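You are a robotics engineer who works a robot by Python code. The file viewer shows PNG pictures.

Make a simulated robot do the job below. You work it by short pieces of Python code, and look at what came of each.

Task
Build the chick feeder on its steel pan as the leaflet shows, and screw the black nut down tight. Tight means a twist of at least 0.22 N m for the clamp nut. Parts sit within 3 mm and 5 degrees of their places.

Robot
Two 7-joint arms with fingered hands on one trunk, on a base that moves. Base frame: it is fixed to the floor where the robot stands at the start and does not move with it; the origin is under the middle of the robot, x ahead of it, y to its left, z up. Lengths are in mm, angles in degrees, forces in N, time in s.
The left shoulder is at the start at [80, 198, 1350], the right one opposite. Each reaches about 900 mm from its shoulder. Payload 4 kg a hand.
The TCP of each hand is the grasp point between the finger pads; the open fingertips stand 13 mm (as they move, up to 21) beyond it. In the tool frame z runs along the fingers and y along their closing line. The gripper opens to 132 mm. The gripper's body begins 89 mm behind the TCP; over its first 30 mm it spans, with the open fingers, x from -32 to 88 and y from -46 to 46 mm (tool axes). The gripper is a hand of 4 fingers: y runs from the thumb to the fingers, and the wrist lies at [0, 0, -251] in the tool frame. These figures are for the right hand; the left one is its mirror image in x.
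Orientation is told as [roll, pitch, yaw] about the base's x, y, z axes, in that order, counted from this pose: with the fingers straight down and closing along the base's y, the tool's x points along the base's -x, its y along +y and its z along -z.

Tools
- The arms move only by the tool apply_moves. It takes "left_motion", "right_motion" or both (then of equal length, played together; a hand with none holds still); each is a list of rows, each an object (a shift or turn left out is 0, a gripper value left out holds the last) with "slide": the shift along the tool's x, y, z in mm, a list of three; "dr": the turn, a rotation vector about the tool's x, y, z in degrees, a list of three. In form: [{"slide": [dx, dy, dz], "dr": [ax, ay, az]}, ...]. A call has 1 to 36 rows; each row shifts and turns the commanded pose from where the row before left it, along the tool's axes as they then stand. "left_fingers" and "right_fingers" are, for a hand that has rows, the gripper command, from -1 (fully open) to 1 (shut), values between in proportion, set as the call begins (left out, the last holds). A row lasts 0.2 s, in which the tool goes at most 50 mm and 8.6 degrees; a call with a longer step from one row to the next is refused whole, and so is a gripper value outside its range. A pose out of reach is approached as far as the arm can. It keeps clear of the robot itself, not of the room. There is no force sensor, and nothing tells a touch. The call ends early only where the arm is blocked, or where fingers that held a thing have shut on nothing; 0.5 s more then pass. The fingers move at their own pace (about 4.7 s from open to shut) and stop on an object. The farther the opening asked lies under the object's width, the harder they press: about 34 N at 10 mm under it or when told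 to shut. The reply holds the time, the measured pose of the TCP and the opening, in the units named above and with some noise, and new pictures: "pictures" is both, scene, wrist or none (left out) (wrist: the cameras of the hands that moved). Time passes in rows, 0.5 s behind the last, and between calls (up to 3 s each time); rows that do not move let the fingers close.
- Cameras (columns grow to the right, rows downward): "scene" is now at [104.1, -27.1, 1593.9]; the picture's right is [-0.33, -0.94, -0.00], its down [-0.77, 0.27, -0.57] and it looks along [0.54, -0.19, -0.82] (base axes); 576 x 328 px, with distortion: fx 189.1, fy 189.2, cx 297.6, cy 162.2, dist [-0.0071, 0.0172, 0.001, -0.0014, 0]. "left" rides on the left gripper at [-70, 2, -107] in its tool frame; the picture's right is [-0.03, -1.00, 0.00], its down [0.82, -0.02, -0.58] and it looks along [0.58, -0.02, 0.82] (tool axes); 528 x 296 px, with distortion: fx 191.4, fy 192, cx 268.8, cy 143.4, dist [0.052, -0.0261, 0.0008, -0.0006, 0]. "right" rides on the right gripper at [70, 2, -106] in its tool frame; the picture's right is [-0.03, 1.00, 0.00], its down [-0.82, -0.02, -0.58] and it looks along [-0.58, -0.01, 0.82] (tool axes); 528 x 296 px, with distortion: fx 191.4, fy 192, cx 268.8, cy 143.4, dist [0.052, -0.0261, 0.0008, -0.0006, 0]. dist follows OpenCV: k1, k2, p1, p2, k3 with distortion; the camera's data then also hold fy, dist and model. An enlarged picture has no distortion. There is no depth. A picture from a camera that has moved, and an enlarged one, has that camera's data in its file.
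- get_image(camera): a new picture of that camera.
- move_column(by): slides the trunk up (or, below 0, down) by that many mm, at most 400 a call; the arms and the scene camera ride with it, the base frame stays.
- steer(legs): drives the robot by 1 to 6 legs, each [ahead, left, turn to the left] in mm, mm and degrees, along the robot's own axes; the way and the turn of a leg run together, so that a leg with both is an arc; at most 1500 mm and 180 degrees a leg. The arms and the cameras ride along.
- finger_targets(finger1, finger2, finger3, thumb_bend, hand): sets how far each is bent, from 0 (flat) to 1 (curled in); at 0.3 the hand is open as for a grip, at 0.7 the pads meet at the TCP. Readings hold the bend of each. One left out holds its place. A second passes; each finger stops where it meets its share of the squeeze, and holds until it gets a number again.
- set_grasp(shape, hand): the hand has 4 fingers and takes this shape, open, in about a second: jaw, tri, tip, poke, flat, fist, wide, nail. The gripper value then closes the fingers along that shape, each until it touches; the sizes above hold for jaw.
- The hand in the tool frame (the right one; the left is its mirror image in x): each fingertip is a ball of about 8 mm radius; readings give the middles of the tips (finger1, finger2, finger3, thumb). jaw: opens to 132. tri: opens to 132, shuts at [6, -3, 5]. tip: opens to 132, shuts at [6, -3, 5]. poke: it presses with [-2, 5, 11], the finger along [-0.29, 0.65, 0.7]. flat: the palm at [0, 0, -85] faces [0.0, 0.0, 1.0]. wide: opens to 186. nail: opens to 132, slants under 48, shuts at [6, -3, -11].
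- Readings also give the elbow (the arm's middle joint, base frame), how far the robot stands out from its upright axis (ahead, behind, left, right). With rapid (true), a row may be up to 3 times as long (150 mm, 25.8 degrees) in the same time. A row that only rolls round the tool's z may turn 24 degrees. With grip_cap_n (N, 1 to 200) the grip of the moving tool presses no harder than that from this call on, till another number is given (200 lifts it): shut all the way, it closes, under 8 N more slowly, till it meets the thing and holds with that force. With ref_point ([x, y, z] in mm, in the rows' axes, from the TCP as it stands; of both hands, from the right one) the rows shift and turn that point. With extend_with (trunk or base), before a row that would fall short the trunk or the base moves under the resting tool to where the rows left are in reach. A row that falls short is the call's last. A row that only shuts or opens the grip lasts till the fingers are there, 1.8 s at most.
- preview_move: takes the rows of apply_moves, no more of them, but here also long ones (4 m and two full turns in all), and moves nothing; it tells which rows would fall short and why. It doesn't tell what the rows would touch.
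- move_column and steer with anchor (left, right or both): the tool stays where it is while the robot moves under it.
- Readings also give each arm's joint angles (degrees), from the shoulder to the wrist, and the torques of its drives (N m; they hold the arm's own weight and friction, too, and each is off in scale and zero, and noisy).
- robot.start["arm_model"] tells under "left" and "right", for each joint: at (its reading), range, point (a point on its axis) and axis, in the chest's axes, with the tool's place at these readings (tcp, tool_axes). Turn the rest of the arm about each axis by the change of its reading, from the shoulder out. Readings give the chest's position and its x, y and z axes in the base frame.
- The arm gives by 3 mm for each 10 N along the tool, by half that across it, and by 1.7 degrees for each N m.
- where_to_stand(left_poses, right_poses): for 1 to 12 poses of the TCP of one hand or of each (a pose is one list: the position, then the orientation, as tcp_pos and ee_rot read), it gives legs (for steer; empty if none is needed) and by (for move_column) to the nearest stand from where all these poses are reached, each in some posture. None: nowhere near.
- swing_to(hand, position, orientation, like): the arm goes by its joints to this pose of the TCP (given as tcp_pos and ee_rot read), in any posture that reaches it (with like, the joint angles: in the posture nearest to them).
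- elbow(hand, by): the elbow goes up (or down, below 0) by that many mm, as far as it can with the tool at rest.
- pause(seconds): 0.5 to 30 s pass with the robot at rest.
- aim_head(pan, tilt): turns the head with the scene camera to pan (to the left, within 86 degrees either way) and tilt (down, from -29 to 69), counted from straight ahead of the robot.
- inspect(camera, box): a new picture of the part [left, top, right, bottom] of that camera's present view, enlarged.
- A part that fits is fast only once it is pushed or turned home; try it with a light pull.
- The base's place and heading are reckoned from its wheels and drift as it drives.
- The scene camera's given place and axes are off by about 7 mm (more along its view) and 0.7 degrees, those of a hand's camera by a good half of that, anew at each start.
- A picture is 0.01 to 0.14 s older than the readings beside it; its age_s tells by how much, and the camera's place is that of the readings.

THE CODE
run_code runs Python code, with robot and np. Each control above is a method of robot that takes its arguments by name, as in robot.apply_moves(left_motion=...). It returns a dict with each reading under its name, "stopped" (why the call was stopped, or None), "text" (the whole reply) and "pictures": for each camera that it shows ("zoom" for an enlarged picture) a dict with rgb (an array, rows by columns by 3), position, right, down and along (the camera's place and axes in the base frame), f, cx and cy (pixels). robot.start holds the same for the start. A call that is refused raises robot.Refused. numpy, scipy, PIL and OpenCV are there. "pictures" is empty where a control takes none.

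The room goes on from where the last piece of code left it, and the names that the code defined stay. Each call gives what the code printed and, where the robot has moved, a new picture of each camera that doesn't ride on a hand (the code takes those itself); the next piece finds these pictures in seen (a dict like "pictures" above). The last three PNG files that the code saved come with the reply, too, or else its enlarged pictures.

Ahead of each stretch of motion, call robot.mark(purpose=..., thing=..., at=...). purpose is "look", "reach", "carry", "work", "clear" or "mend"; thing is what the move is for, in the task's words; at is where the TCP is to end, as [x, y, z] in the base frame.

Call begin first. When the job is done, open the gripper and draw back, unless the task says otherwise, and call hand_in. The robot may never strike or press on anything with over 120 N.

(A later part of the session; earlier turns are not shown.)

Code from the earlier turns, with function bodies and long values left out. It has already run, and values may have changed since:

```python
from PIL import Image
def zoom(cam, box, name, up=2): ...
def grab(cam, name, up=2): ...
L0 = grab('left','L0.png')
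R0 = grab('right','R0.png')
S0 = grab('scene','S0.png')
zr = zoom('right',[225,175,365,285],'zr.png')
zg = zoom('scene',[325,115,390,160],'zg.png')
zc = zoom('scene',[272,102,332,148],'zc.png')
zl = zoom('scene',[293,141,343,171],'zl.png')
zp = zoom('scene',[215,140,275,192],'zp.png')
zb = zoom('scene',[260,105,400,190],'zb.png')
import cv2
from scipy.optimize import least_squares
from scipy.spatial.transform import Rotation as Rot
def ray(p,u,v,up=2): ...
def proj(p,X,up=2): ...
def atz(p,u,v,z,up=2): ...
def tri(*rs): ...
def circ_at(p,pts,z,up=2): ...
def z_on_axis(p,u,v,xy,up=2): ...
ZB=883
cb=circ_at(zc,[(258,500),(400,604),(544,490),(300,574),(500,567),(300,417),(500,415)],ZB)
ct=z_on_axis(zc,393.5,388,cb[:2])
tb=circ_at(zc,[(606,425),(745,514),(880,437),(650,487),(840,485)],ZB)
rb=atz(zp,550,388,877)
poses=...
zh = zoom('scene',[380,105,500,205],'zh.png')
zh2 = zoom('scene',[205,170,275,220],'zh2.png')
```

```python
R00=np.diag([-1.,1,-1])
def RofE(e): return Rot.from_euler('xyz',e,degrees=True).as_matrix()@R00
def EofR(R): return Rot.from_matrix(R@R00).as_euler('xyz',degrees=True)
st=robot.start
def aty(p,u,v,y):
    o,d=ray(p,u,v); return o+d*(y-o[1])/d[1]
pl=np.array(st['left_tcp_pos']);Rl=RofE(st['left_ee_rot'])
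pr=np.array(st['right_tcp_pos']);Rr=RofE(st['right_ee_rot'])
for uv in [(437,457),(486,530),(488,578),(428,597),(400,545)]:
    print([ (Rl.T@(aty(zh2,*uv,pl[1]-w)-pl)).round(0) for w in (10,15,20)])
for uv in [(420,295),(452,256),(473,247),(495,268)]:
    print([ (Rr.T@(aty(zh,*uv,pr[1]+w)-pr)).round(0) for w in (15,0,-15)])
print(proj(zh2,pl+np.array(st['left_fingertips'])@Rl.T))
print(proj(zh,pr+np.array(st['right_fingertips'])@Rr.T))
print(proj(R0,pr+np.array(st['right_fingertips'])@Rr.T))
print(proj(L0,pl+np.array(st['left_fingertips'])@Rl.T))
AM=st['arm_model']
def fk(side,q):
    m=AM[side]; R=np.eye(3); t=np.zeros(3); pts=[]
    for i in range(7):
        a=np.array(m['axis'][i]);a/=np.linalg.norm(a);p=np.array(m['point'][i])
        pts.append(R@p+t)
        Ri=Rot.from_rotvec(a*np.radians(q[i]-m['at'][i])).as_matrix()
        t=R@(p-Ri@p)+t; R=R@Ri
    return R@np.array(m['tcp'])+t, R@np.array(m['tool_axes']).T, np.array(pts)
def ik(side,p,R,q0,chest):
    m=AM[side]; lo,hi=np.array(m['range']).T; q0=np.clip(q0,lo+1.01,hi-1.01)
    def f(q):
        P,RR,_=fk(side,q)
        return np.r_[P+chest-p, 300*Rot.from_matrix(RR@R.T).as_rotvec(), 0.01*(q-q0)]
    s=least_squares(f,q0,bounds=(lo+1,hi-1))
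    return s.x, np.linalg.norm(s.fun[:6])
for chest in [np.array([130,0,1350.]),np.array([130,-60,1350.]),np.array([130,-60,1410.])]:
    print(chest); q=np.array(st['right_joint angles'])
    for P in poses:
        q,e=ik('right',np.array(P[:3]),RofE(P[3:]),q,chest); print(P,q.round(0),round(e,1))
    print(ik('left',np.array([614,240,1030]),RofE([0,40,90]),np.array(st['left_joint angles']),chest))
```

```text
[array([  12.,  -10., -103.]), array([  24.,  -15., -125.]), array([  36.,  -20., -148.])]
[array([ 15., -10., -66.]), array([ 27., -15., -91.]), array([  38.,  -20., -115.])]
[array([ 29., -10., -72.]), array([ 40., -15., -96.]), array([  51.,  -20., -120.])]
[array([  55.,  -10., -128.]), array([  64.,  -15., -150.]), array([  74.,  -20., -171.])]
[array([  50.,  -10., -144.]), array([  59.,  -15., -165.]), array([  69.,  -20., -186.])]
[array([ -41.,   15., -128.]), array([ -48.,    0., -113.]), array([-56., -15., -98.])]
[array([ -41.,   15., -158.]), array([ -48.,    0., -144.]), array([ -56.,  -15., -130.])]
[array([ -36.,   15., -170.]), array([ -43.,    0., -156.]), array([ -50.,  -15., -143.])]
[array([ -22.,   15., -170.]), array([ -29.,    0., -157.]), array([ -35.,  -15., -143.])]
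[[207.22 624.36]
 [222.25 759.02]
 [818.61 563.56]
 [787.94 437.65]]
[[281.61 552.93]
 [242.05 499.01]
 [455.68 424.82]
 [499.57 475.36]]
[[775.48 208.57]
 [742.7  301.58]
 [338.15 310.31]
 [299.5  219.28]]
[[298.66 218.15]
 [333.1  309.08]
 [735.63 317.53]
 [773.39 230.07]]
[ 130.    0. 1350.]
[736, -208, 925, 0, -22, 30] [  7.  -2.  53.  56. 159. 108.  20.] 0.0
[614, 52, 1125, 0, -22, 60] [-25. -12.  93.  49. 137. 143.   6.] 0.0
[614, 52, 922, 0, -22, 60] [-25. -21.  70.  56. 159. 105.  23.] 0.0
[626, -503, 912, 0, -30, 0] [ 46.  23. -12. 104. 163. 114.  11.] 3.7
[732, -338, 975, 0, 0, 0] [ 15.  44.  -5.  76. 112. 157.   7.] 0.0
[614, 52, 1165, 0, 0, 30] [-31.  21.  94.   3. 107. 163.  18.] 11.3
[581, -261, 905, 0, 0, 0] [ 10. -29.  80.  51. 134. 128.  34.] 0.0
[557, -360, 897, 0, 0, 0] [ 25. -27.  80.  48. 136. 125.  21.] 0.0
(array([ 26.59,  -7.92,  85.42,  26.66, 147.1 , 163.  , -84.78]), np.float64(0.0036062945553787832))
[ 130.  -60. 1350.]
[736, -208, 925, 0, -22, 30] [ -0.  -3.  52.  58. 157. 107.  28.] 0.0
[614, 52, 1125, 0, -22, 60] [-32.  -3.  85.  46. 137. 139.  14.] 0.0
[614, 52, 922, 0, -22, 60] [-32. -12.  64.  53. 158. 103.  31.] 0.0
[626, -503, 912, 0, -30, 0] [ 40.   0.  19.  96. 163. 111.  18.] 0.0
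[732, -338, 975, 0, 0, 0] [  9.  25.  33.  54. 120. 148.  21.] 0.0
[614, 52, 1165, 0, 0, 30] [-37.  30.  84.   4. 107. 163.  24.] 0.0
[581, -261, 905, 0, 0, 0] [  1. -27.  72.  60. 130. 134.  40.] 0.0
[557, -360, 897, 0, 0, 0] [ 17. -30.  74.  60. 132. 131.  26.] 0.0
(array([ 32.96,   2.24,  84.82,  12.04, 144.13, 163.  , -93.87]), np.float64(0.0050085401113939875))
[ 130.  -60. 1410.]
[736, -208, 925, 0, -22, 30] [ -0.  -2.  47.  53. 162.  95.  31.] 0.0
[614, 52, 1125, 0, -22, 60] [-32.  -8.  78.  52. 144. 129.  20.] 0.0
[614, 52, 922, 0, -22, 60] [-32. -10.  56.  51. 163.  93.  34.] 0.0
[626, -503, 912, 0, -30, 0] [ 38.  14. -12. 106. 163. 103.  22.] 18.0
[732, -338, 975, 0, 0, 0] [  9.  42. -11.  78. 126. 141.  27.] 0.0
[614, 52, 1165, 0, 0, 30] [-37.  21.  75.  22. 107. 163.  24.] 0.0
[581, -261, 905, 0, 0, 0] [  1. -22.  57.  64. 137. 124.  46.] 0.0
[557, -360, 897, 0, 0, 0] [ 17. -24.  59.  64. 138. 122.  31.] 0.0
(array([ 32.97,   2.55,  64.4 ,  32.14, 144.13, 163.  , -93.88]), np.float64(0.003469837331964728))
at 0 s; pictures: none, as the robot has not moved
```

```python
from scipy.spatial.transform import Slerp
from scipy.interpolate import PchipInterpolator
last=dict(st)
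def meas(side,r=None):
    r=r or last
    return np.array(r[side+'_tcp_pos'],float), RofE(r[side+'_ee_rot'])
def rows_from(poses):
    rows=[]
    for (p0,Ra),(p1,Rb) in zip(poses[:-1],poses[1:]):
        rows.append({'slide':(Ra.T@(p1-p0)).tolist(),'dr':np.degrees(Rot.from_matrix(Ra.T@Rb).as_rotvec()).tolist()})
    return rows
def plan(start,wps,v=42,w=7.5,n=None,ease=True):
    P=np.array([start[0]]+[np.array(a,float) for a,b in wps]); Rs=[start[1]]
    for a,b in wps: Rs.append(Rs[-1] if b is None else (b if np.shape(b)==(3,3) else RofE(b)))
    T=[0]
    for i in range(len(wps)):
        T.append(T[-1]+max(1e-3,np.linalg.norm(P[i+1]-P[i])/v,np.degrees(Rot.from_matrix(Rs[i].T@Rs[i+1]).magnitude())/w))
    T=np.array(T); pi=PchipInterpolator(T,P); sl=Slerp(T,Rot.from_matrix(np.array(Rs)))
    N=n or max(1,int(np.ceil(T[-1])))
    while True:
        wt=np.ones(N)
        if ease and N>=5: wt[0]=0.45;wt[1]=0.85;wt[-2]=0.7;wt[-1]=0.3
        elif ease and N>=3: wt[0]=0.6;wt[-1]=0.5
        s=np.clip(np.r_[0,np.cumsum(wt)]/wt.sum()*T[-1],0,T[-1])
        ps=list(zip(pi(s),sl(s).as_matrix())); rows=rows_from(ps)
        if n or (max(np.linalg.norm(r['slide']) for r in rows)<=min(49.5,v*1.18) and max(np.linalg.norm(r['dr']) for r in rows)<=min(8.5,w*1.14)): break
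        N+=1
    return rows,ps
def show(r,side='right'):
    print('t',r['time'],'stopped',r['stopped'])
    for k in ['tcp_pos','ee_rot','finger_gap','shape','bend','fingertips','joint angles','joint torques']:
        print(' ',k,r.get(side+'_'+k))
    print('  chest',r['chest position'],'base',r['robot x, y, heading'])
rowsL,psL=plan(meas('left'),[([484,315,1020],[0,40,90])])
print(len(rowsL)); print(robot.preview_move(left_motion=rowsL)['text'])
```

```text
14
left hand would fall short: row 4, 5, 6, 7, 8 (row 4: joint 3, 6 at its end (1 is at the shoulder); short by 8.0 mm and 3.0 degrees; another posture of the arm reaches the last pose; with extend_with the robot looks for a place from which the rows are in reach)
left fingertips at the last pose, as now bent (base frame): [[410.0, 327.0, 1005.0], [410.0, 300.0, 1028.0], [558.0, 300.0, 1028.0], [558.0, 327.0, 1005.0]]
at 0 s; pictures: scene
```

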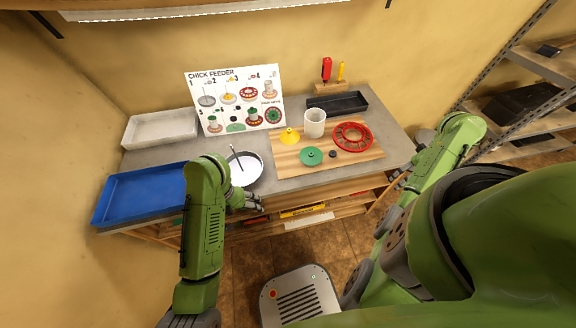

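```python
rowsL,psL=plan(meas('left'),[([408,215,1000],[0,8,62]),([440,312,1020],[0,40,103])])
print(len(rowsL)); print(robot.preview_move(left_motion=rowsL)['text'])
```

```text
16
left hand would fall short: row 9, 11 (row 9: joint 3, 6 at its end (1 is at the shoulder); short by 9.0 mm and 4.0 degrees; another posture of the arm reaches the last pose; with extend_with the robot looks for a place from which the rows are in reach)
left fingertips at the last pose, as now bent (base frame): [[366.0, 307.0, 1005.0], [372.0, 280.0, 1028.0], [516.0, 314.0, 1028.0], [510.0, 340.0, 1005.0]]
at 0 s; pictures: scene
```

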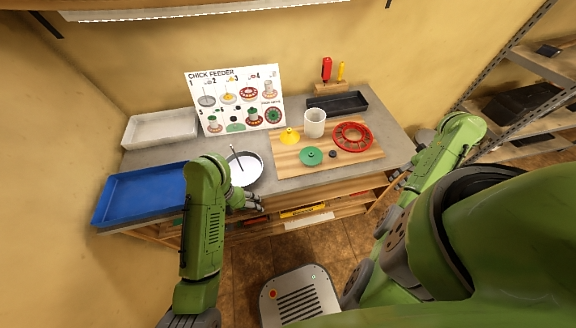

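```python
rowsL,psL=plan(meas('left'),[([440,205,990],[0,16,58]),([452,314,1018],[0,40,100])])
print(len(rowsL)); print(robot.preview_move(left_motion=rowsL)['text'])
chest=np.array([130,-60,1350.]); q=np.array(st['right_joint angles'])
for P in [[736,-196,925,0,-25,10],[614,64,1125,0,-25,10],[614,64,922,0,-25,10],[614,64,1125,0,-25,30],[614,64,922,0,-25,30],[614,64,922,0,-25,50],[626,-491,912,0,-30,10],[626,-491,912,0,-30,25],[614,64,922,0,-30,10],[614,64,922,0,-30,30],[614,64,922,0,-30,50],[614,64,922,0,-30,70],[614,64,1160,0,0,10],[614,64,1100,0,0,10],[614,64,1055,0,0,10]]:
    q,e=ik('right',np.array(P[:3]),RofE(P[3:]),q,chest); print(P,q.round(0),round(e,1))
```

```text
15
every row is in reach
left fingertips at the last pose, as now bent (base frame): [[378.0, 313.0, 1003.0], [382.0, 286.0, 1026.0], [528.0, 312.0, 1026.0], [523.0, 339.0, 1003.0]]
[736, -196, 925, 0, -25, 10] [ -6.  -7.  51.  64. 151. 101.  55.] 0.0
[614, 64, 1125, 0, -25, 10] [-45.  -2.  81.  50. 113. 138.  66.] 0.0
[614, 64, 922, 0, -25, 10] [-45.  -9.  58.  57. 134. 103.  92.] 0.0
[614, 64, 1125, 0, -25, 30] [-40.  -8.  89.  46. 129. 129.  52.] 0.0
[614, 64, 922, 0, -25, 30] [-40. -16.  67.  52. 147.  95.  72.] 0.0
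[614, 64, 922, 0, -25, 50] [-35. -16.  68.  51. 158.  95.  47.] 0.0
[626, -491, 912, 0, -30, 10] [ 41.  16.  -9. 110. 163. 118.   6.] 0.4
[626, -491, 912, 0, -30, 25] [ 43.  22. -12. 105. 163. 127. -14.] 1.7
[614, 64, 922, 0, -30, 10] [-47.  21. -12. 108. 126. 112.  85.] 0.0
[614, 64, 922, 0, -30, 30] [-41.  18. -11. 111. 140. 107.  65.] 0.0
[614, 64, 922, 0, -30, 50] [-35.  18. -11. 111. 153. 108.  42.] 0.0
[614, 64, 922, 0, -30, 70] [-29.  22. -12. 107. 162. 114.  17.] 0.0
[614, 64, 1160, 0, 0, 10] [-38.  31.  80.   7. 107. 163.  45.] 0.0
[614, 64, 1100, 0, 0, 10] [-38.  22.  74.  20. 112. 157.  50.] 0.0
[614, 64, 1055, 0, 0, 10] [-38.  18.  67.  28. 117. 151.  55.] 0.0
at 0 s; pictures: scene
```

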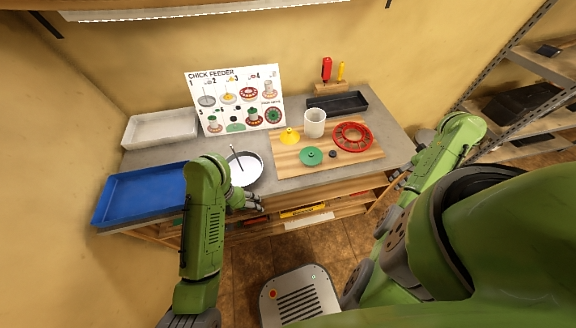

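```python
robot.mark(purpose='clear',thing='left hand out of the way, beside the steel pan',at=[452,314,1018])
last=robot.apply_moves(left_motion=rowsL); show(last,'left')
zp1=zoom('scene',[215,138,275,195],'zp1.png')
robot.mark(purpose='reach',thing='stand at the bench for the yellow cone',at=[428,-590,986])
last=robot.steer(legs=[[130,-60,0]]); show(last,'left'); show(last,'right')
L1=grab('left','L1.png'); R1=grab('right','R1.png')
```

```text
t 4.1 stopped None
  tcp_pos [453.4, 315.6, 1017.7]
  ee_rot [-0.1, 40.0, 99.8]
  finger_gap 131.8
  shape jaw
  bend [0.3, 0.3, 0.3, 0.3]
  fingertips [[-17.7, 74.4, 5.2], [17.8, 73.8, 4.9], [18.2, -73.6, 5.1], [-17.7, -73.6, 4.8]]
  joint angles [38.9, -11.9, 87.3, 27.6, 144.5, 165.0, -89.8]
  joint torques [0.65, 10.01, 13.2, 6.03, 0.52, 0.59, -0.05]
  chest [2.4, 0.8, 1349.4] base [1.7, 1.7, -0.1]
zp1.png (326, 576, 3) {'position': [104.7, -25.9, 1593.9], 'right': [-0.3344, -0.9424, 0.0003], 'down': [-0.7722, 0.2738, -0.5733], 'along': [0.5402, -0.192, -0.8193], 'f': 1083.6, 'cx': 589.0, 'cy': 138.5, 'age_s': 0.024}
t 6.1 stopped None
  tcp_pos [579.9, 258.7, 1018.3]
  ee_rot [-0.2, 40.0, 99.9]
  finger_gap 131.8
  shape jaw
  bend [0.3, 0.3, 0.3, 0.3]
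  fingertips [[-17.7, 74.4, 5.2], [17.8, 73.8, 4.9], [18.2, -73.6, 5.1], [-17.7, -73.6, 4.8]]
  joint angles [38.9, -12.2, 87.6, 27.7, 144.5, 165.1, -89.8]
  joint torques [0.88, 10.1, 13.21, 6.38, 0.49, 0.69, -0.05]
  chest [127.7, -60.2, 1349.9] base [124.7, -56.3, 0.2]
t 6.1 stopped None
  tcp_pos [427.2, -588.2, 986.7]
  ee_rot [0.1, 0.0, 0.3]
  finger_gap 131.9
  shape jaw
  bend [0.3, 0.3, 0.3, 0.3]
  fingertips [[18.3, 74.0, 4.9], [-17.9, 74.4, 5.1], [-18.5, -74.2, 5.3], [18.2, -74.1, 5.0]]
  joint angles [57.0, -20.7, 81.1, 54.8, 114.5, 154.3, -32.5]
  joint torques [0.71, 12.76, 13.21, 8.33, 0.1, -0.01, 0.16]
  chest [127.7, -60.2, 1349.9] base [124.7, -56.3, 0.2]
L1.png (296, 528, 3) {'position': [557.1, 376.1, 1055.2], 'right': [0.9811, 0.1927, -0.0142], 'down': [0.0625, -0.2471, 0.9669], 'along': [0.1828, -0.9497, -0.2545], 'f': 191.4, 'cx': 268.8, 'cy': 143.4, 'fy': 192.0, 'dist': [0.052, -0.0261, 0.0008, -0.0006, 0.0], 'model': 'radial', 'age_s': 0.019}
R1.png (296, 528, 3) {'position': [355.5, -585.3, 1093.4], 'right': [0.0224, 0.9998, 0.0025], 'down': [0.818, -0.0197, 0.5749], 'along': [0.5748, -0.0109, -0.8182], 'f': 191.4, 'cx': 268.8, 'cy': 143.4, 'fy': 192.0, 'dist': [0.052, -0.0261, 0.0008, -0.0006, 0.0], 'model': 'radial', 'age_s': 0.019}
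at 6 s; pictures: scene, zp1.png, L1.png, R1.png
```

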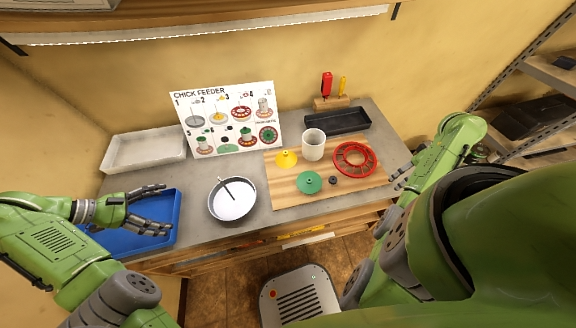

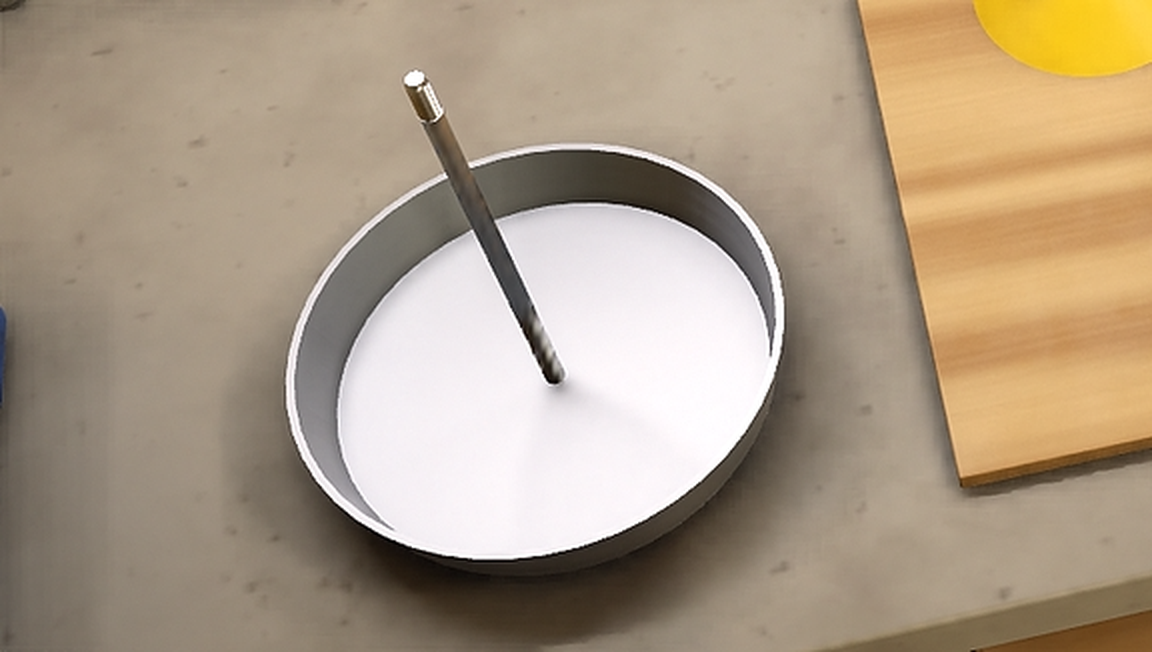

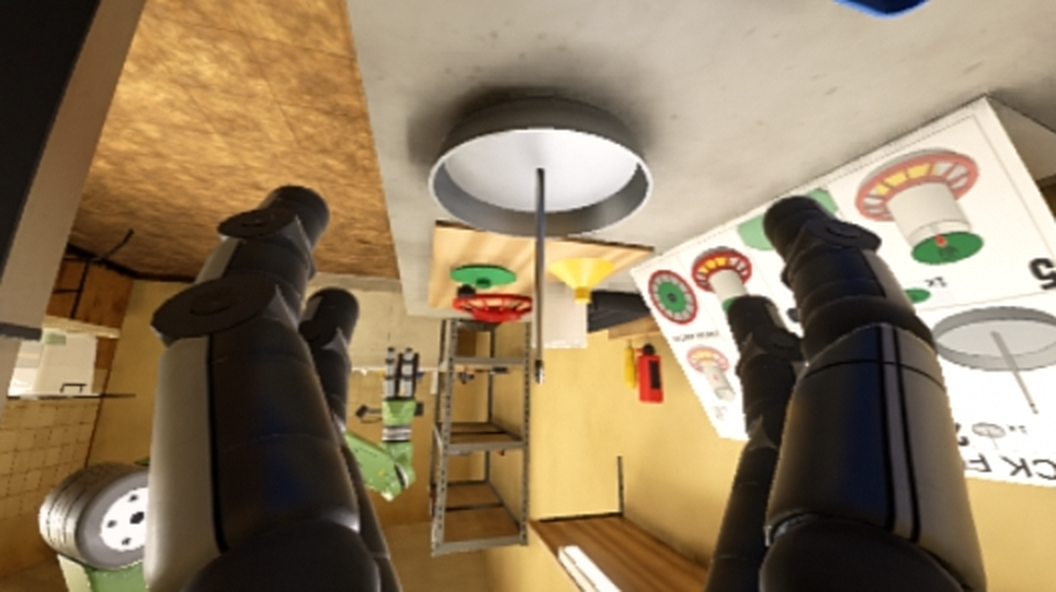

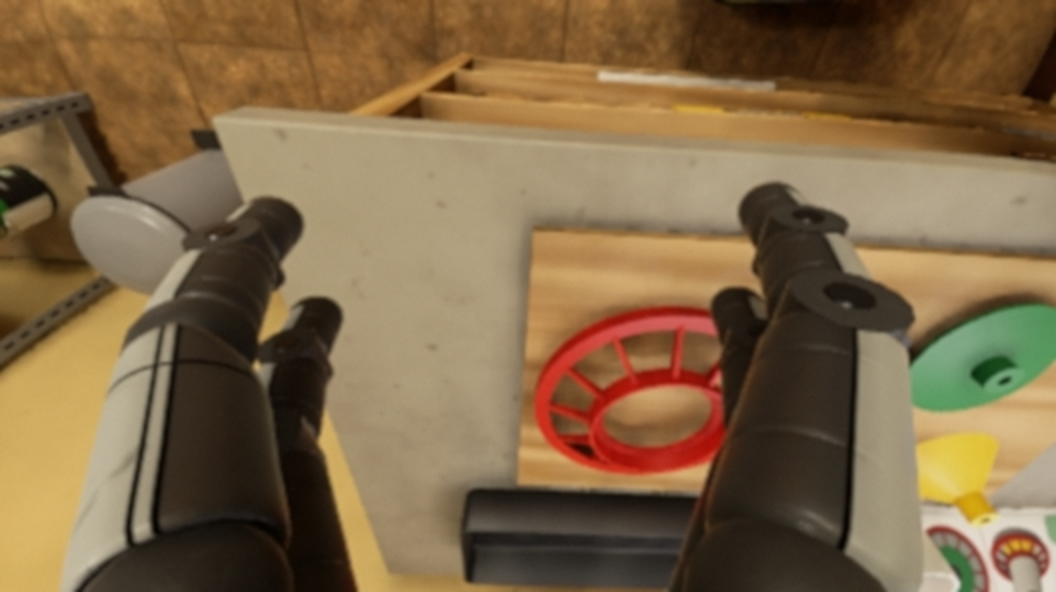

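```python
PICS={}
def zoom(cam, box, name, up=2, save=True, flip=None):
    r = robot.inspect(camera=cam, box=box) if box is not None else robot.get_image(camera=cam)
    p = dict(r['pictures']['zoom' if box is not None else cam]); p['cam']=cam
    if flip is None: flip=(cam!='scene' and box is not None)
    if flip:
        h,w=p['rgb'].shape[:2]
        p['rgb']=p['rgb'][::-1,::-1].copy(); p['right']=-np.array(p['right']); p['down']=-np.array(p['down']); p['cx']=w-1-p['cx']; p['cy']=h-1-p['cy']
    p['flip']=flip; p['read']={k:v for k,v in r.items() if k!='pictures'}
    if save:
        im = Image.fromarray(p['rgb']); im.resize((im.width*up, im.height*up), Image.LANCZOS).save(name+'.png')
    PICS[name]=p
    return p
a=zoom('left',[205,40,335,125],'La')
print(a['read'])
b=zoom('left',[210,105,335,180],'Lb')
c=zoom('left',[165,165,285,255],'Lc')
```

```text
{'stopped': None, 'text': '3.54 times; it has an f, cx and cy of its own', '3.54 times; it has an f, cx and cy of its own': ''}
at 6 s; pictures: La.png, Lb.png, Lc.png
```

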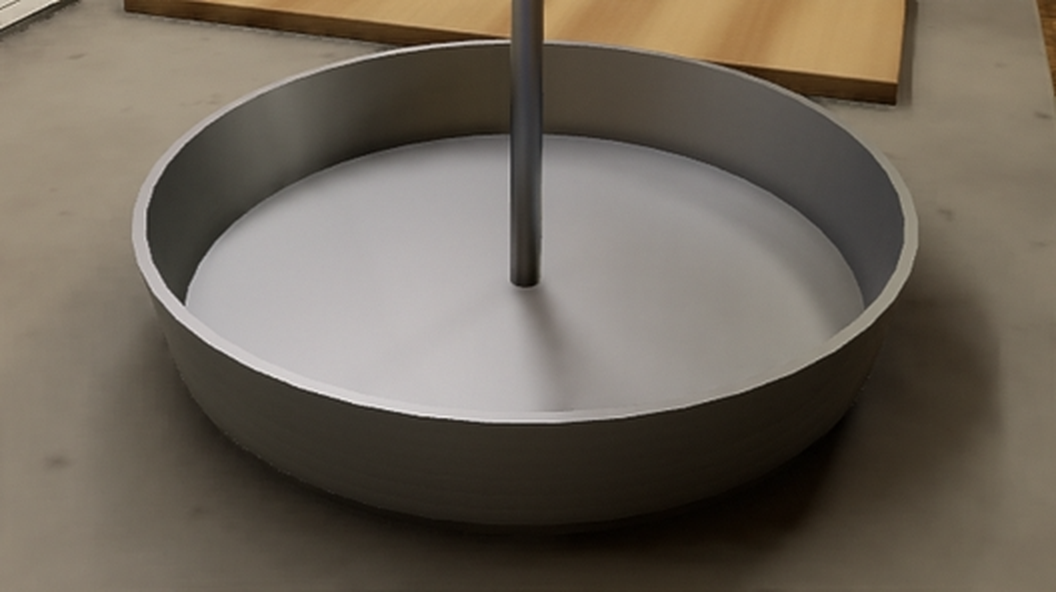

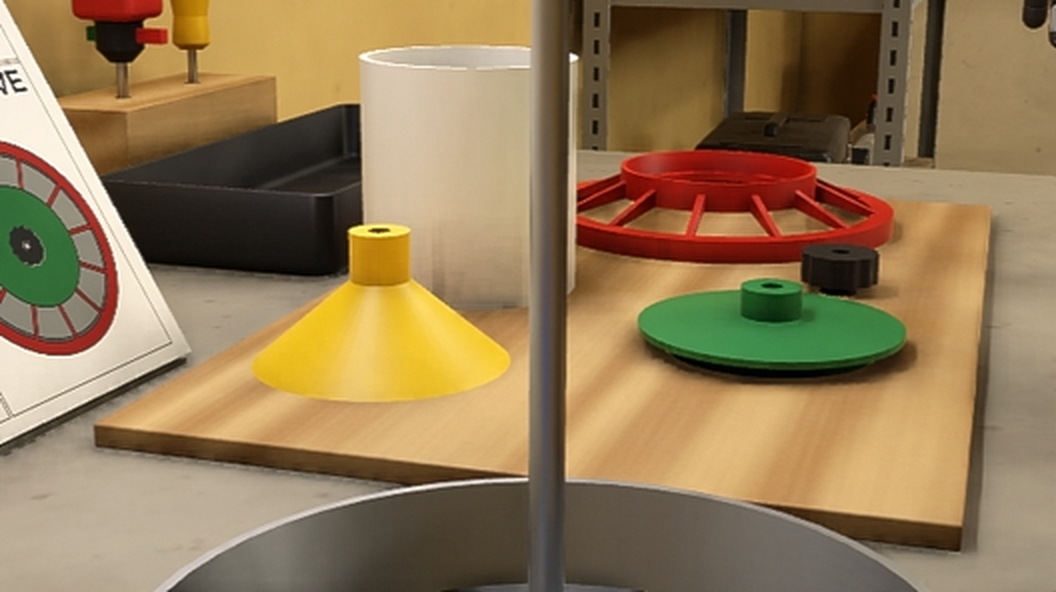

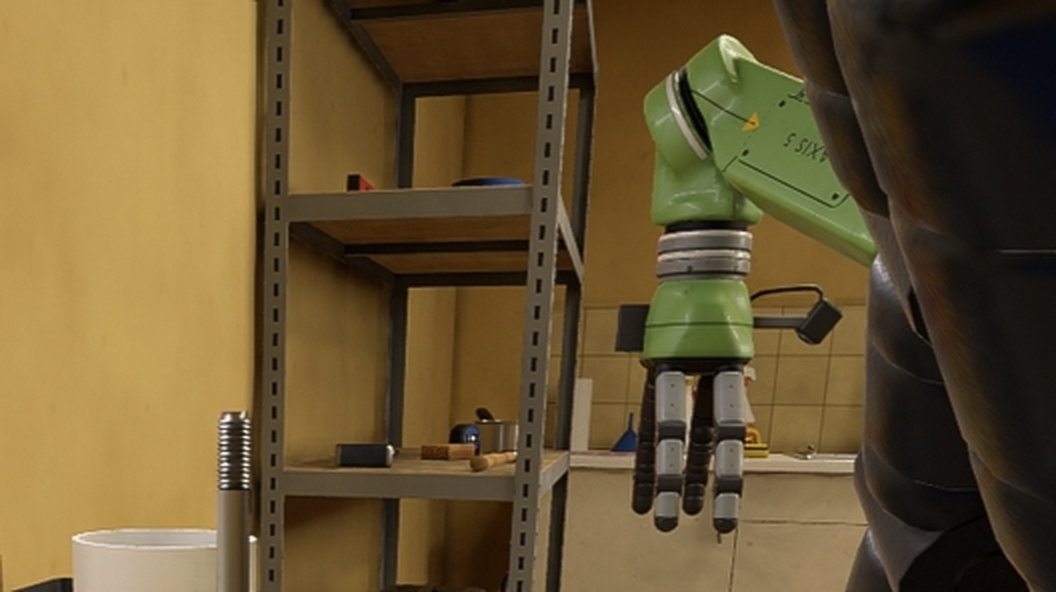

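```python
a=zoom('scene',[200,170,265,228],'Sa')
b=zoom('scene',[258,125,395,212],'Sb')
c=zoom('scene',[320,130,395,190],'Sc')
print(a['position'],b['position'],c['position'],a['along'])
```

```text
[ 231.5  -85.3 1593.8] [ 231.5  -85.3 1593.8] [ 231.5  -85.3 1593.8] [ 0.54 -0.19 -0.82]
at 6 s; pictures: Sa.png, Sb.png, Sc.png
```

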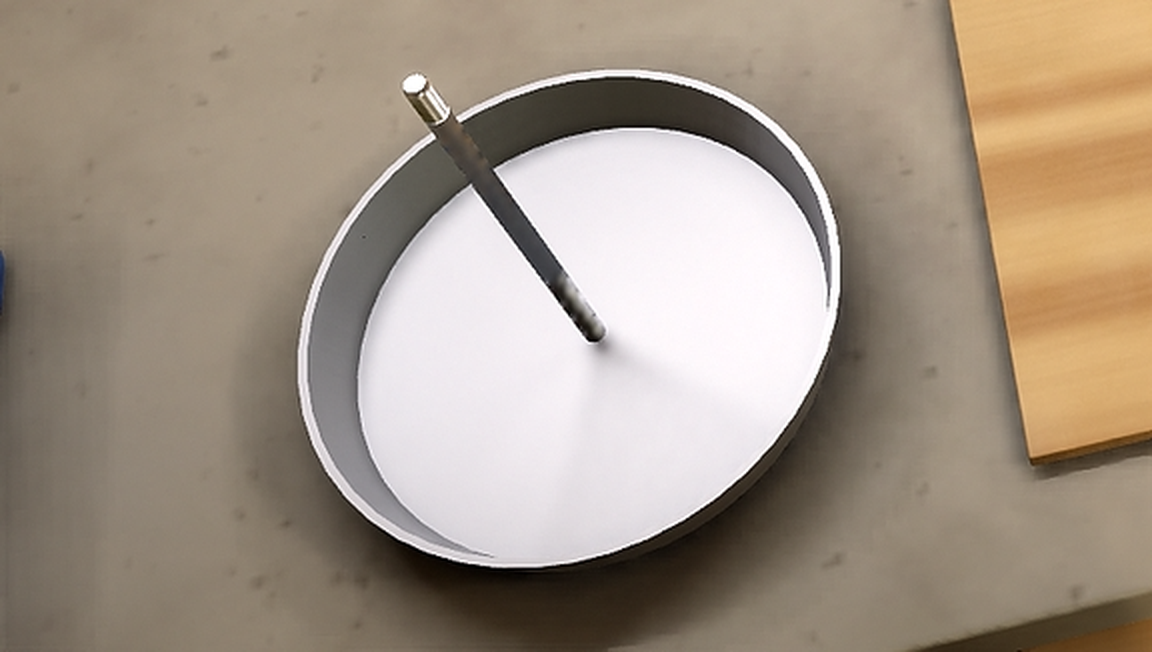

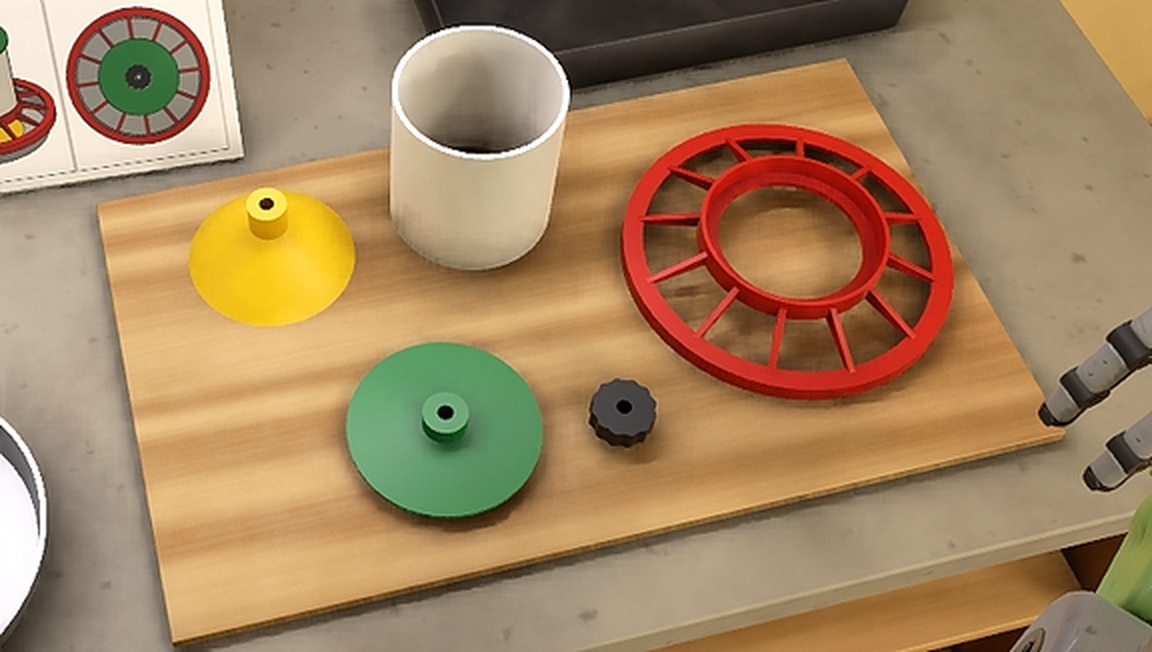

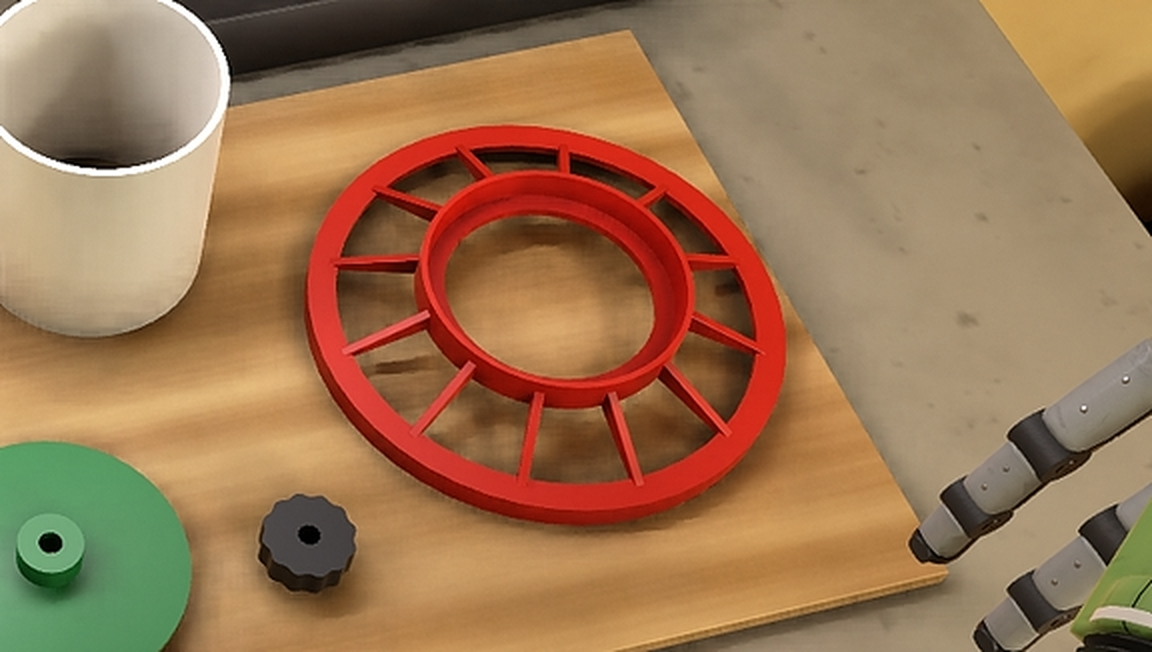

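```python
a=zoom('right',[250,105,380,250],'Ra')
b=zoom('right',[450,145,528,270],'Rb')
c=zoom('left',[245,160,295,200],'Ld')
print(a['position'],b['position'])
```

```text
[ 355.5 -585.3 1093.4] [ 355.5 -585.3 1093.4]
at 6 s; pictures: Ra.png, Rb.png, Ld.png
```

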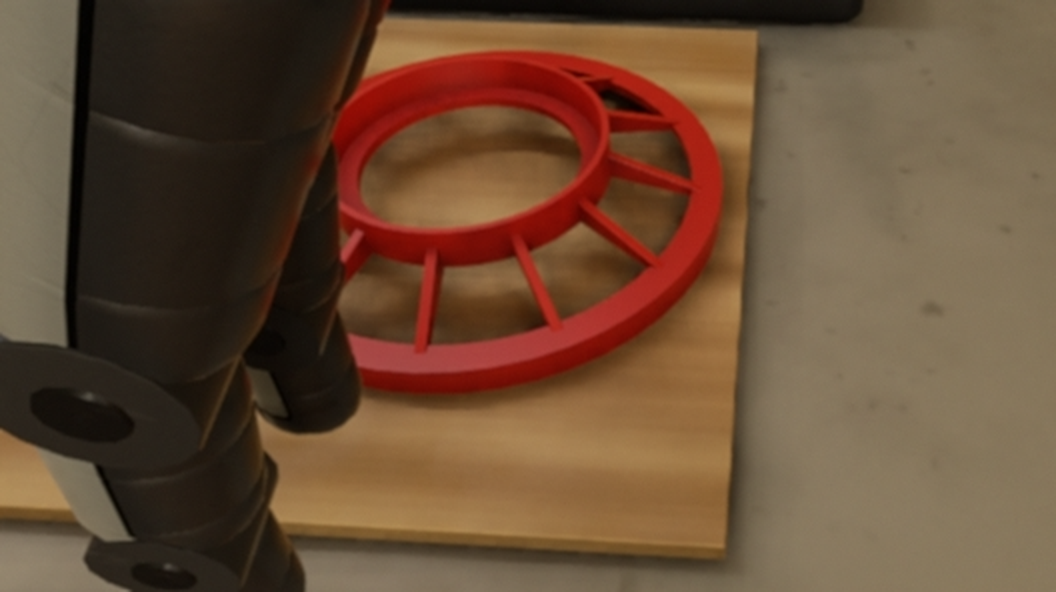

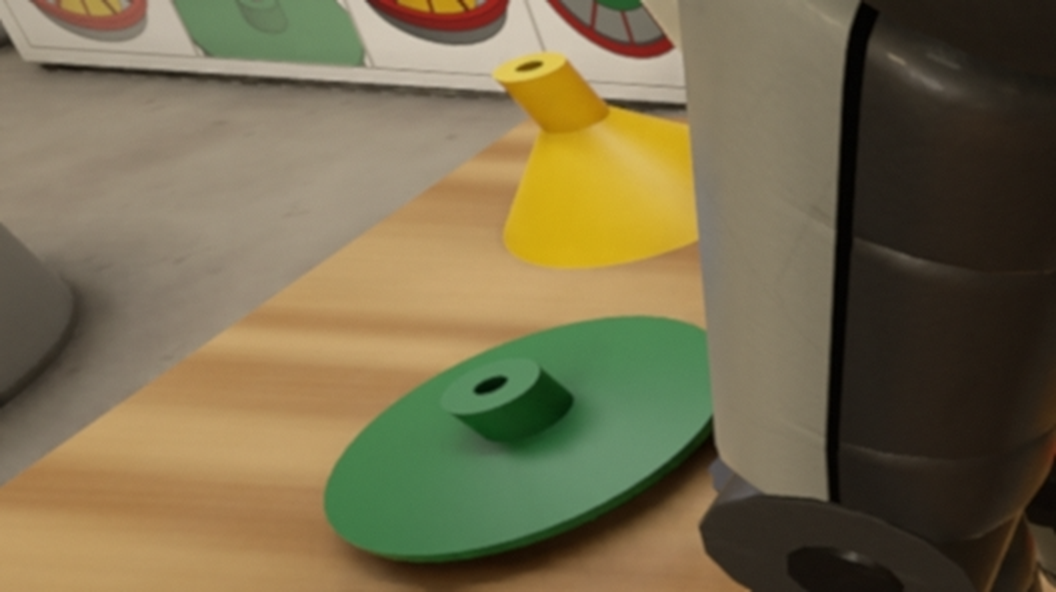

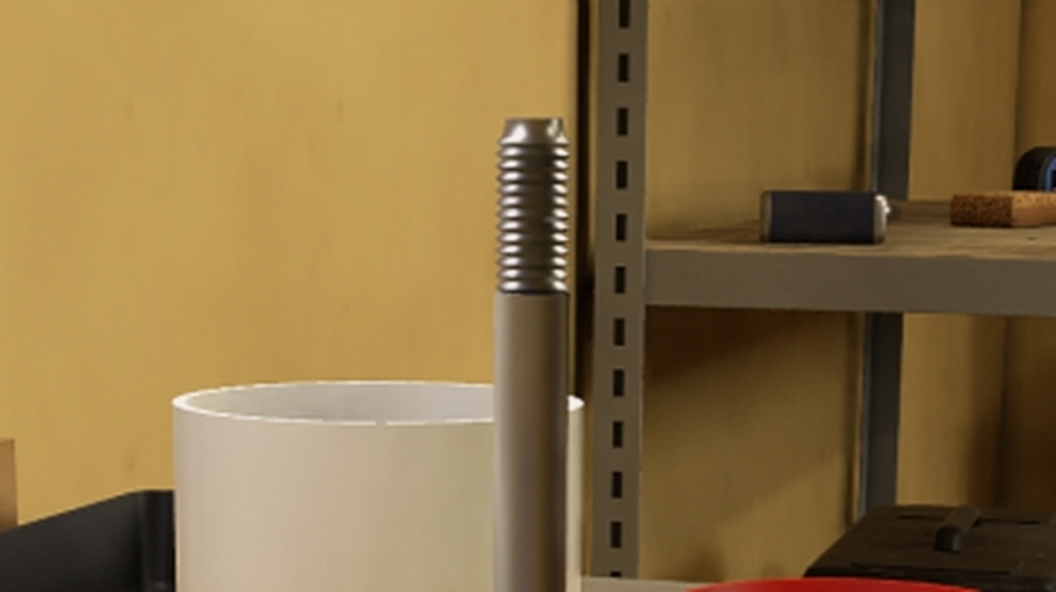

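```python
for n,p,c in [('zg',zg,'scene'),('zc',zc,'scene'),('zl',zl,'scene'),('zp',zp,'scene'),('zb',zb,'scene'),('zr',zr,'right')]:
    p=dict(p); p['cam']=c; p['flip']=False; p['old']=True; PICS[n]=p
for n,p,c in [('L1',L1,'left'),('R1',R1,'right')]:
    p=dict(p); p['cam']=c; p['flip']=False; PICS[n]=p
OBS={
'NR':{'zg':(990,598),'zr':(196,60),'Sc':(946,573),'Ra':(725,548),'Lb':(991,205)},
'FR':{'zb':(806,72),'zr':(222,511),'Sc':(630,30),'Ra':(757,31)},
'NL':{'zp':(995,500),'Sa':(1031,457),'La':(897,84),'Lb':(962,528)},
'FL':{'zc':(94,412),'Sb':(97,205),'Lb':(94,426)},
'cone':{'zc':(393.5,388),'Sb':(266,204),'Lb':(379,230.5),'Rb':(528.5,66)},
'lid':{'zl':(426,268),'Sc':(50,542),'Lb':(771,285),'Rb':(490.5,384.5)},
'nut':{'zl':(897.5,258),'Sc':(309,534.5),'Lb':(840,251)},
'rodtop':{'zp':(397,62),'Sa':(415,84),'Ld':(533,119)},
'rodbase':{'zp':(550,387),'Sa':(595,333),'La':(524.5,280)},
's1':{'zg':(476,495),'zr':(664,260),'Sc':(522,485)},
's2':{'zg':(617,496),'zr':(531,235),'Sc':(638,485),'Ra':(421,351)},
's3':{'zg':(728,441),'zr':(390,254),'Sc':(728,435),'Ra':(557,329)},
's4':{'zg':(770,349),'zr':(298,307),'Sc':(763,352),'Ra':(658,265)},
's5':{'zg':(742,245),'Sc':(738,261),'Ra':(698,188)}}
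pr,Rr=meas('right'); TR=pr+np.array(last['right_fingertips'])@Rr.T
pl,Rl=meas('left'); TL=pl+np.array(last['left_fingertips'])@Rl.T
KN=[(TR[0],'Lc',(726,520),1.5),(TR[1],'Lc',(666,519),1.5),(TR[2],'Lc',(642,504),1.5),(TR[3],'Lc',(692,504),1.5),
    (TR[1],'Sc',(931,541),1.5),(TR[0],'Sc',(997,632),1.5),
    (TR[0],'R1',(771,213),1.5),(TR[1],'R1',(738,310),1.5),(TR[2],'R1',(315,320),1.5),(TR[3],'R1',(272,226),1.5),
    (TL[0],'L1',(298,214),1.5),(TL[1],'L1',(333,310),1.5),(TL[2],'L1',(754,318),1.5),(TL[3],'L1',(795,225),1.5)]
CAL={c:np.zeros(6) for c in ['scene','left','right']}; ODO=np.zeros(3)
def cor(p,cal=None,odo=None):
    if isinstance(p,str): p=PICS[p]
    cal=cal or CAL; odo=ODO if odo is None else odo
    s=-1 if p['flip'] else 1; c=cal[p['cam']]
    M=np.array([s*np.array(p['right']),s*np.array(p['down']),p['along']]).T
    o=np.array(p['position'])+M@c[:3]; M=M@Rot.from_rotvec(np.radians(c[3:])).as_matrix()
    if p.get('old'):
        Z=Rot.from_euler('z',odo[2],degrees=True).as_matrix(); o=Z@o+np.r_[odo[:2],0]; M=Z@M
    q=dict(p); q.update(position=o,right=s*M[:,0],down=s*M[:,1],along=M[:,2]); return q
def BA():
    global CAL,ODO,PT
    names=list(OBS); X0=np.array([tri(*[ray(cor(n),*uv) for n,uv in OBS[k].items()])[0] for k in names])
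    def un(x): return {'scene':x[:6],'left':x[6:12],'right':x[12:18]},x[18:21],dict(zip(names,x[21:].reshape(-1,3)))
    def f(x,verbose=False):
        cal,odo,P=un(x); C={}; res=[]
        def e(X,n,uv,s):
            if n not in C: C[n]=cor(n,cal,odo)
            p=C[n]; dz=(X-p['position'])@p['along']; r=(proj(p,X)[0]-uv)/(2*p['f'])*dz
            if verbose and np.linalg.norm(r)>1.0: print('  res',n,uv,r)
            return r/s
        for k in names:
            for n,uv in OBS[k].items(): res+=list(e(P[k],n,uv,0.6))
        for X,n,uv,s in KN: res+=list(e(X,n,uv,s))
        res+=list(cal['scene']/[5,5,8,.5,.5,.5])+list(cal['left']/[3,3,4,.3,.3,.3])+list(cal['right']/[3,3,4,.3,.3,.3])+list(odo/[4,4,.4])
        zb_=np.array([P[k][2] for k in ['NR','FR','NL','FL']]); res+=list((zb_-zb_.mean())/0.3)
        res+=list((P['rodtop']-P['rodbase'])[:2]/0.3)
        return np.array(res)
    s=least_squares(f,np.r_[CAL['scene'],CAL['left'],CAL['right'],ODO,X0.ravel()],loss='soft_l1')
    CAL,ODO,PT=un(s.x); f(s.x,True); sd=np.sqrt(np.diag(np.linalg.inv(s.jac.T@s.jac)))
    print(CAL,ODO,'rms',np.sqrt(np.mean(s.fun**2)))
    for i,k in enumerate(names): print(k,PT[k],sd[21+3*i:24+3*i])
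BA()
```

```text
res zr (298, 307) [-1.22  0.38]
  res Lc (642, 504) [-0.58 -0.99]
  res Sc (931, 541) [1.66 0.02]
  res Sc (997, 632) [ 1.48 -0.16]
  res R1 (315, 320) [1.2  0.09]
  res L1 (333, 310) [ 0.47 -0.97]
  res L1 (754, 318) [-0.63 -1.23]
{'scene': array([-2.11, -6.92, -2.85, -1.04, -0.71, -0.21]), 'left': array([-3.59, -2.56,  2.91, -0.35,  0.27,  0.21]), 'right': array([ 3.46,  0.03,  6.52,  0.16, -0.18,  0.1 ])} [-1.13  0.01  0.11] rms 0.5367522897676611
NR [ 469.34 -587.67  868.69] [0.65 0.92 0.76]
FR [ 767.47 -614.77  868.76] [1.22 1.27 0.81]
NL [515.68 -69.75 868.56] [0.68 1.11 0.74]
FL [813.65 -96.2  868.57] [1.03 1.24 0.8 ]
cone [ 737.62 -191.34  923.27] [0.82 1.15 0.92]
lid [ 585.11 -249.01  895.51] [0.64 1.04 0.77]
nut [ 558.24 -347.7   889.35] [0.66 1.07 0.89]
rodtop [ 615.64   70.37 1050.42] [0.78 1.27 0.86]
rodbase [615.58  70.42 864.35] [0.79 1.24 0.98]
s1 [ 554.66 -441.1   881.8 ] [0.86 0.92 1.02]
s2 [ 539.94 -485.64  881.24] [0.8  0.85 0.91]
s3 [ 548.06 -531.65  882.12] [0.86 0.88 0.98]
s4 [ 578.53 -565.93  882.59] [0.99 0.98 1.09]
s5 [ 623.59 -581.74  882.47] [1.07 1.03 1.19]
at 6 s; pictures: none, as the robot has not moved
```

```python
a=zoom('left',[222,125,272,168],'Le')
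b=zoom('left',[268,122,312,160],'Lf')
def prof(n,uv,xy):
    # point on the vertical plane through the axis that faces the camera: (signed radius, z)
    p=cor(n); o,d=ray(p,*uv); nrm=np.r_[np.array(xy[:2])-o[:2],0]; nrm/=np.linalg.norm(nrm)
    X=o+d*((np.r_[xy[:2],0]-o)@nrm)/(d@nrm); return np.array([(X[:2]-xy[:2])@np.array([nrm[1],-nrm[0]]),X[2]])
def oncyl(n,uv,xy,r,far=False):
    o,d=ray(cor(n),*uv); w=o[:2]-np.array(xy[:2]); A=d[:2]@d[:2];B=2*w@d[:2];C=w@w-r*r
    t=(-B+(1 if far else -1)*np.sqrt(max(0,B*B-4*A*C)))/(2*A); return o+t*d
def circ_multi(obs,x0,fix=None):
    def f(x):
        return np.array([np.linalg.norm(atz(cor(n),u,v,x[2])[:2]-x[:2])-x[3] for n,pts in obs.items() for u,v in pts])
    s=least_squares(f,x0); return s.x, round(float(np.std(s.fun)),2)
print('tube top',circ_multi({'zc':[(610,183),(916,190),(757,79),(765,291)],'Sb':[(392,92),(571,94),(477,26),(485,159)],'Ld':[(173,403),(584,403)]},[732,-325,980,52]))
print('hub top',circ_multi({'Sc':[(419,268),(695,295),(533,170),(572,388)],'Ra':[(610,125),(500,54),(450,236)],'Lb':[(622,166),(816,167)],'zr':[(351,435),(665,425),(505,359),(505,509)]},[630,-495,905,57]))
print('rim top',circ_multi({'Sc':[(307,290),(787,335),(515,126),(583,511)],'Ra':[(723,185),(430,372)],'zr':[(236,365),(773,350),(510,218)]},[630,-495,882,101]))
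print('pan rim',circ_multi({'Sa':[(297,375),(843,260),(620,69),(522,570)],'La':[(132,228),(919,230),(525,423),(490,41)]},[615,70,895,97]))
print('board edge', tri(ray(cor('La'),895,104),ray(cor('Sa'),1033,465)))
```

```text
tube top (array([ 734.67, -323.62,  979.27,   51.34]), 0.39)
hub top (array([ 630.57, -492.05,  903.13,   56.22]), 0.74)
rim top (array([ 630.29, -492.05,  881.54,   99.95]), 0.48)
pan rim (array([615.27,  69.89, 892.07,  95.23]), 0.61)
board edge (array([515.76, -69.75, 861.08]), [0.16, 0.16])
at 6 s; pictures: Le.png, Lf.png
```

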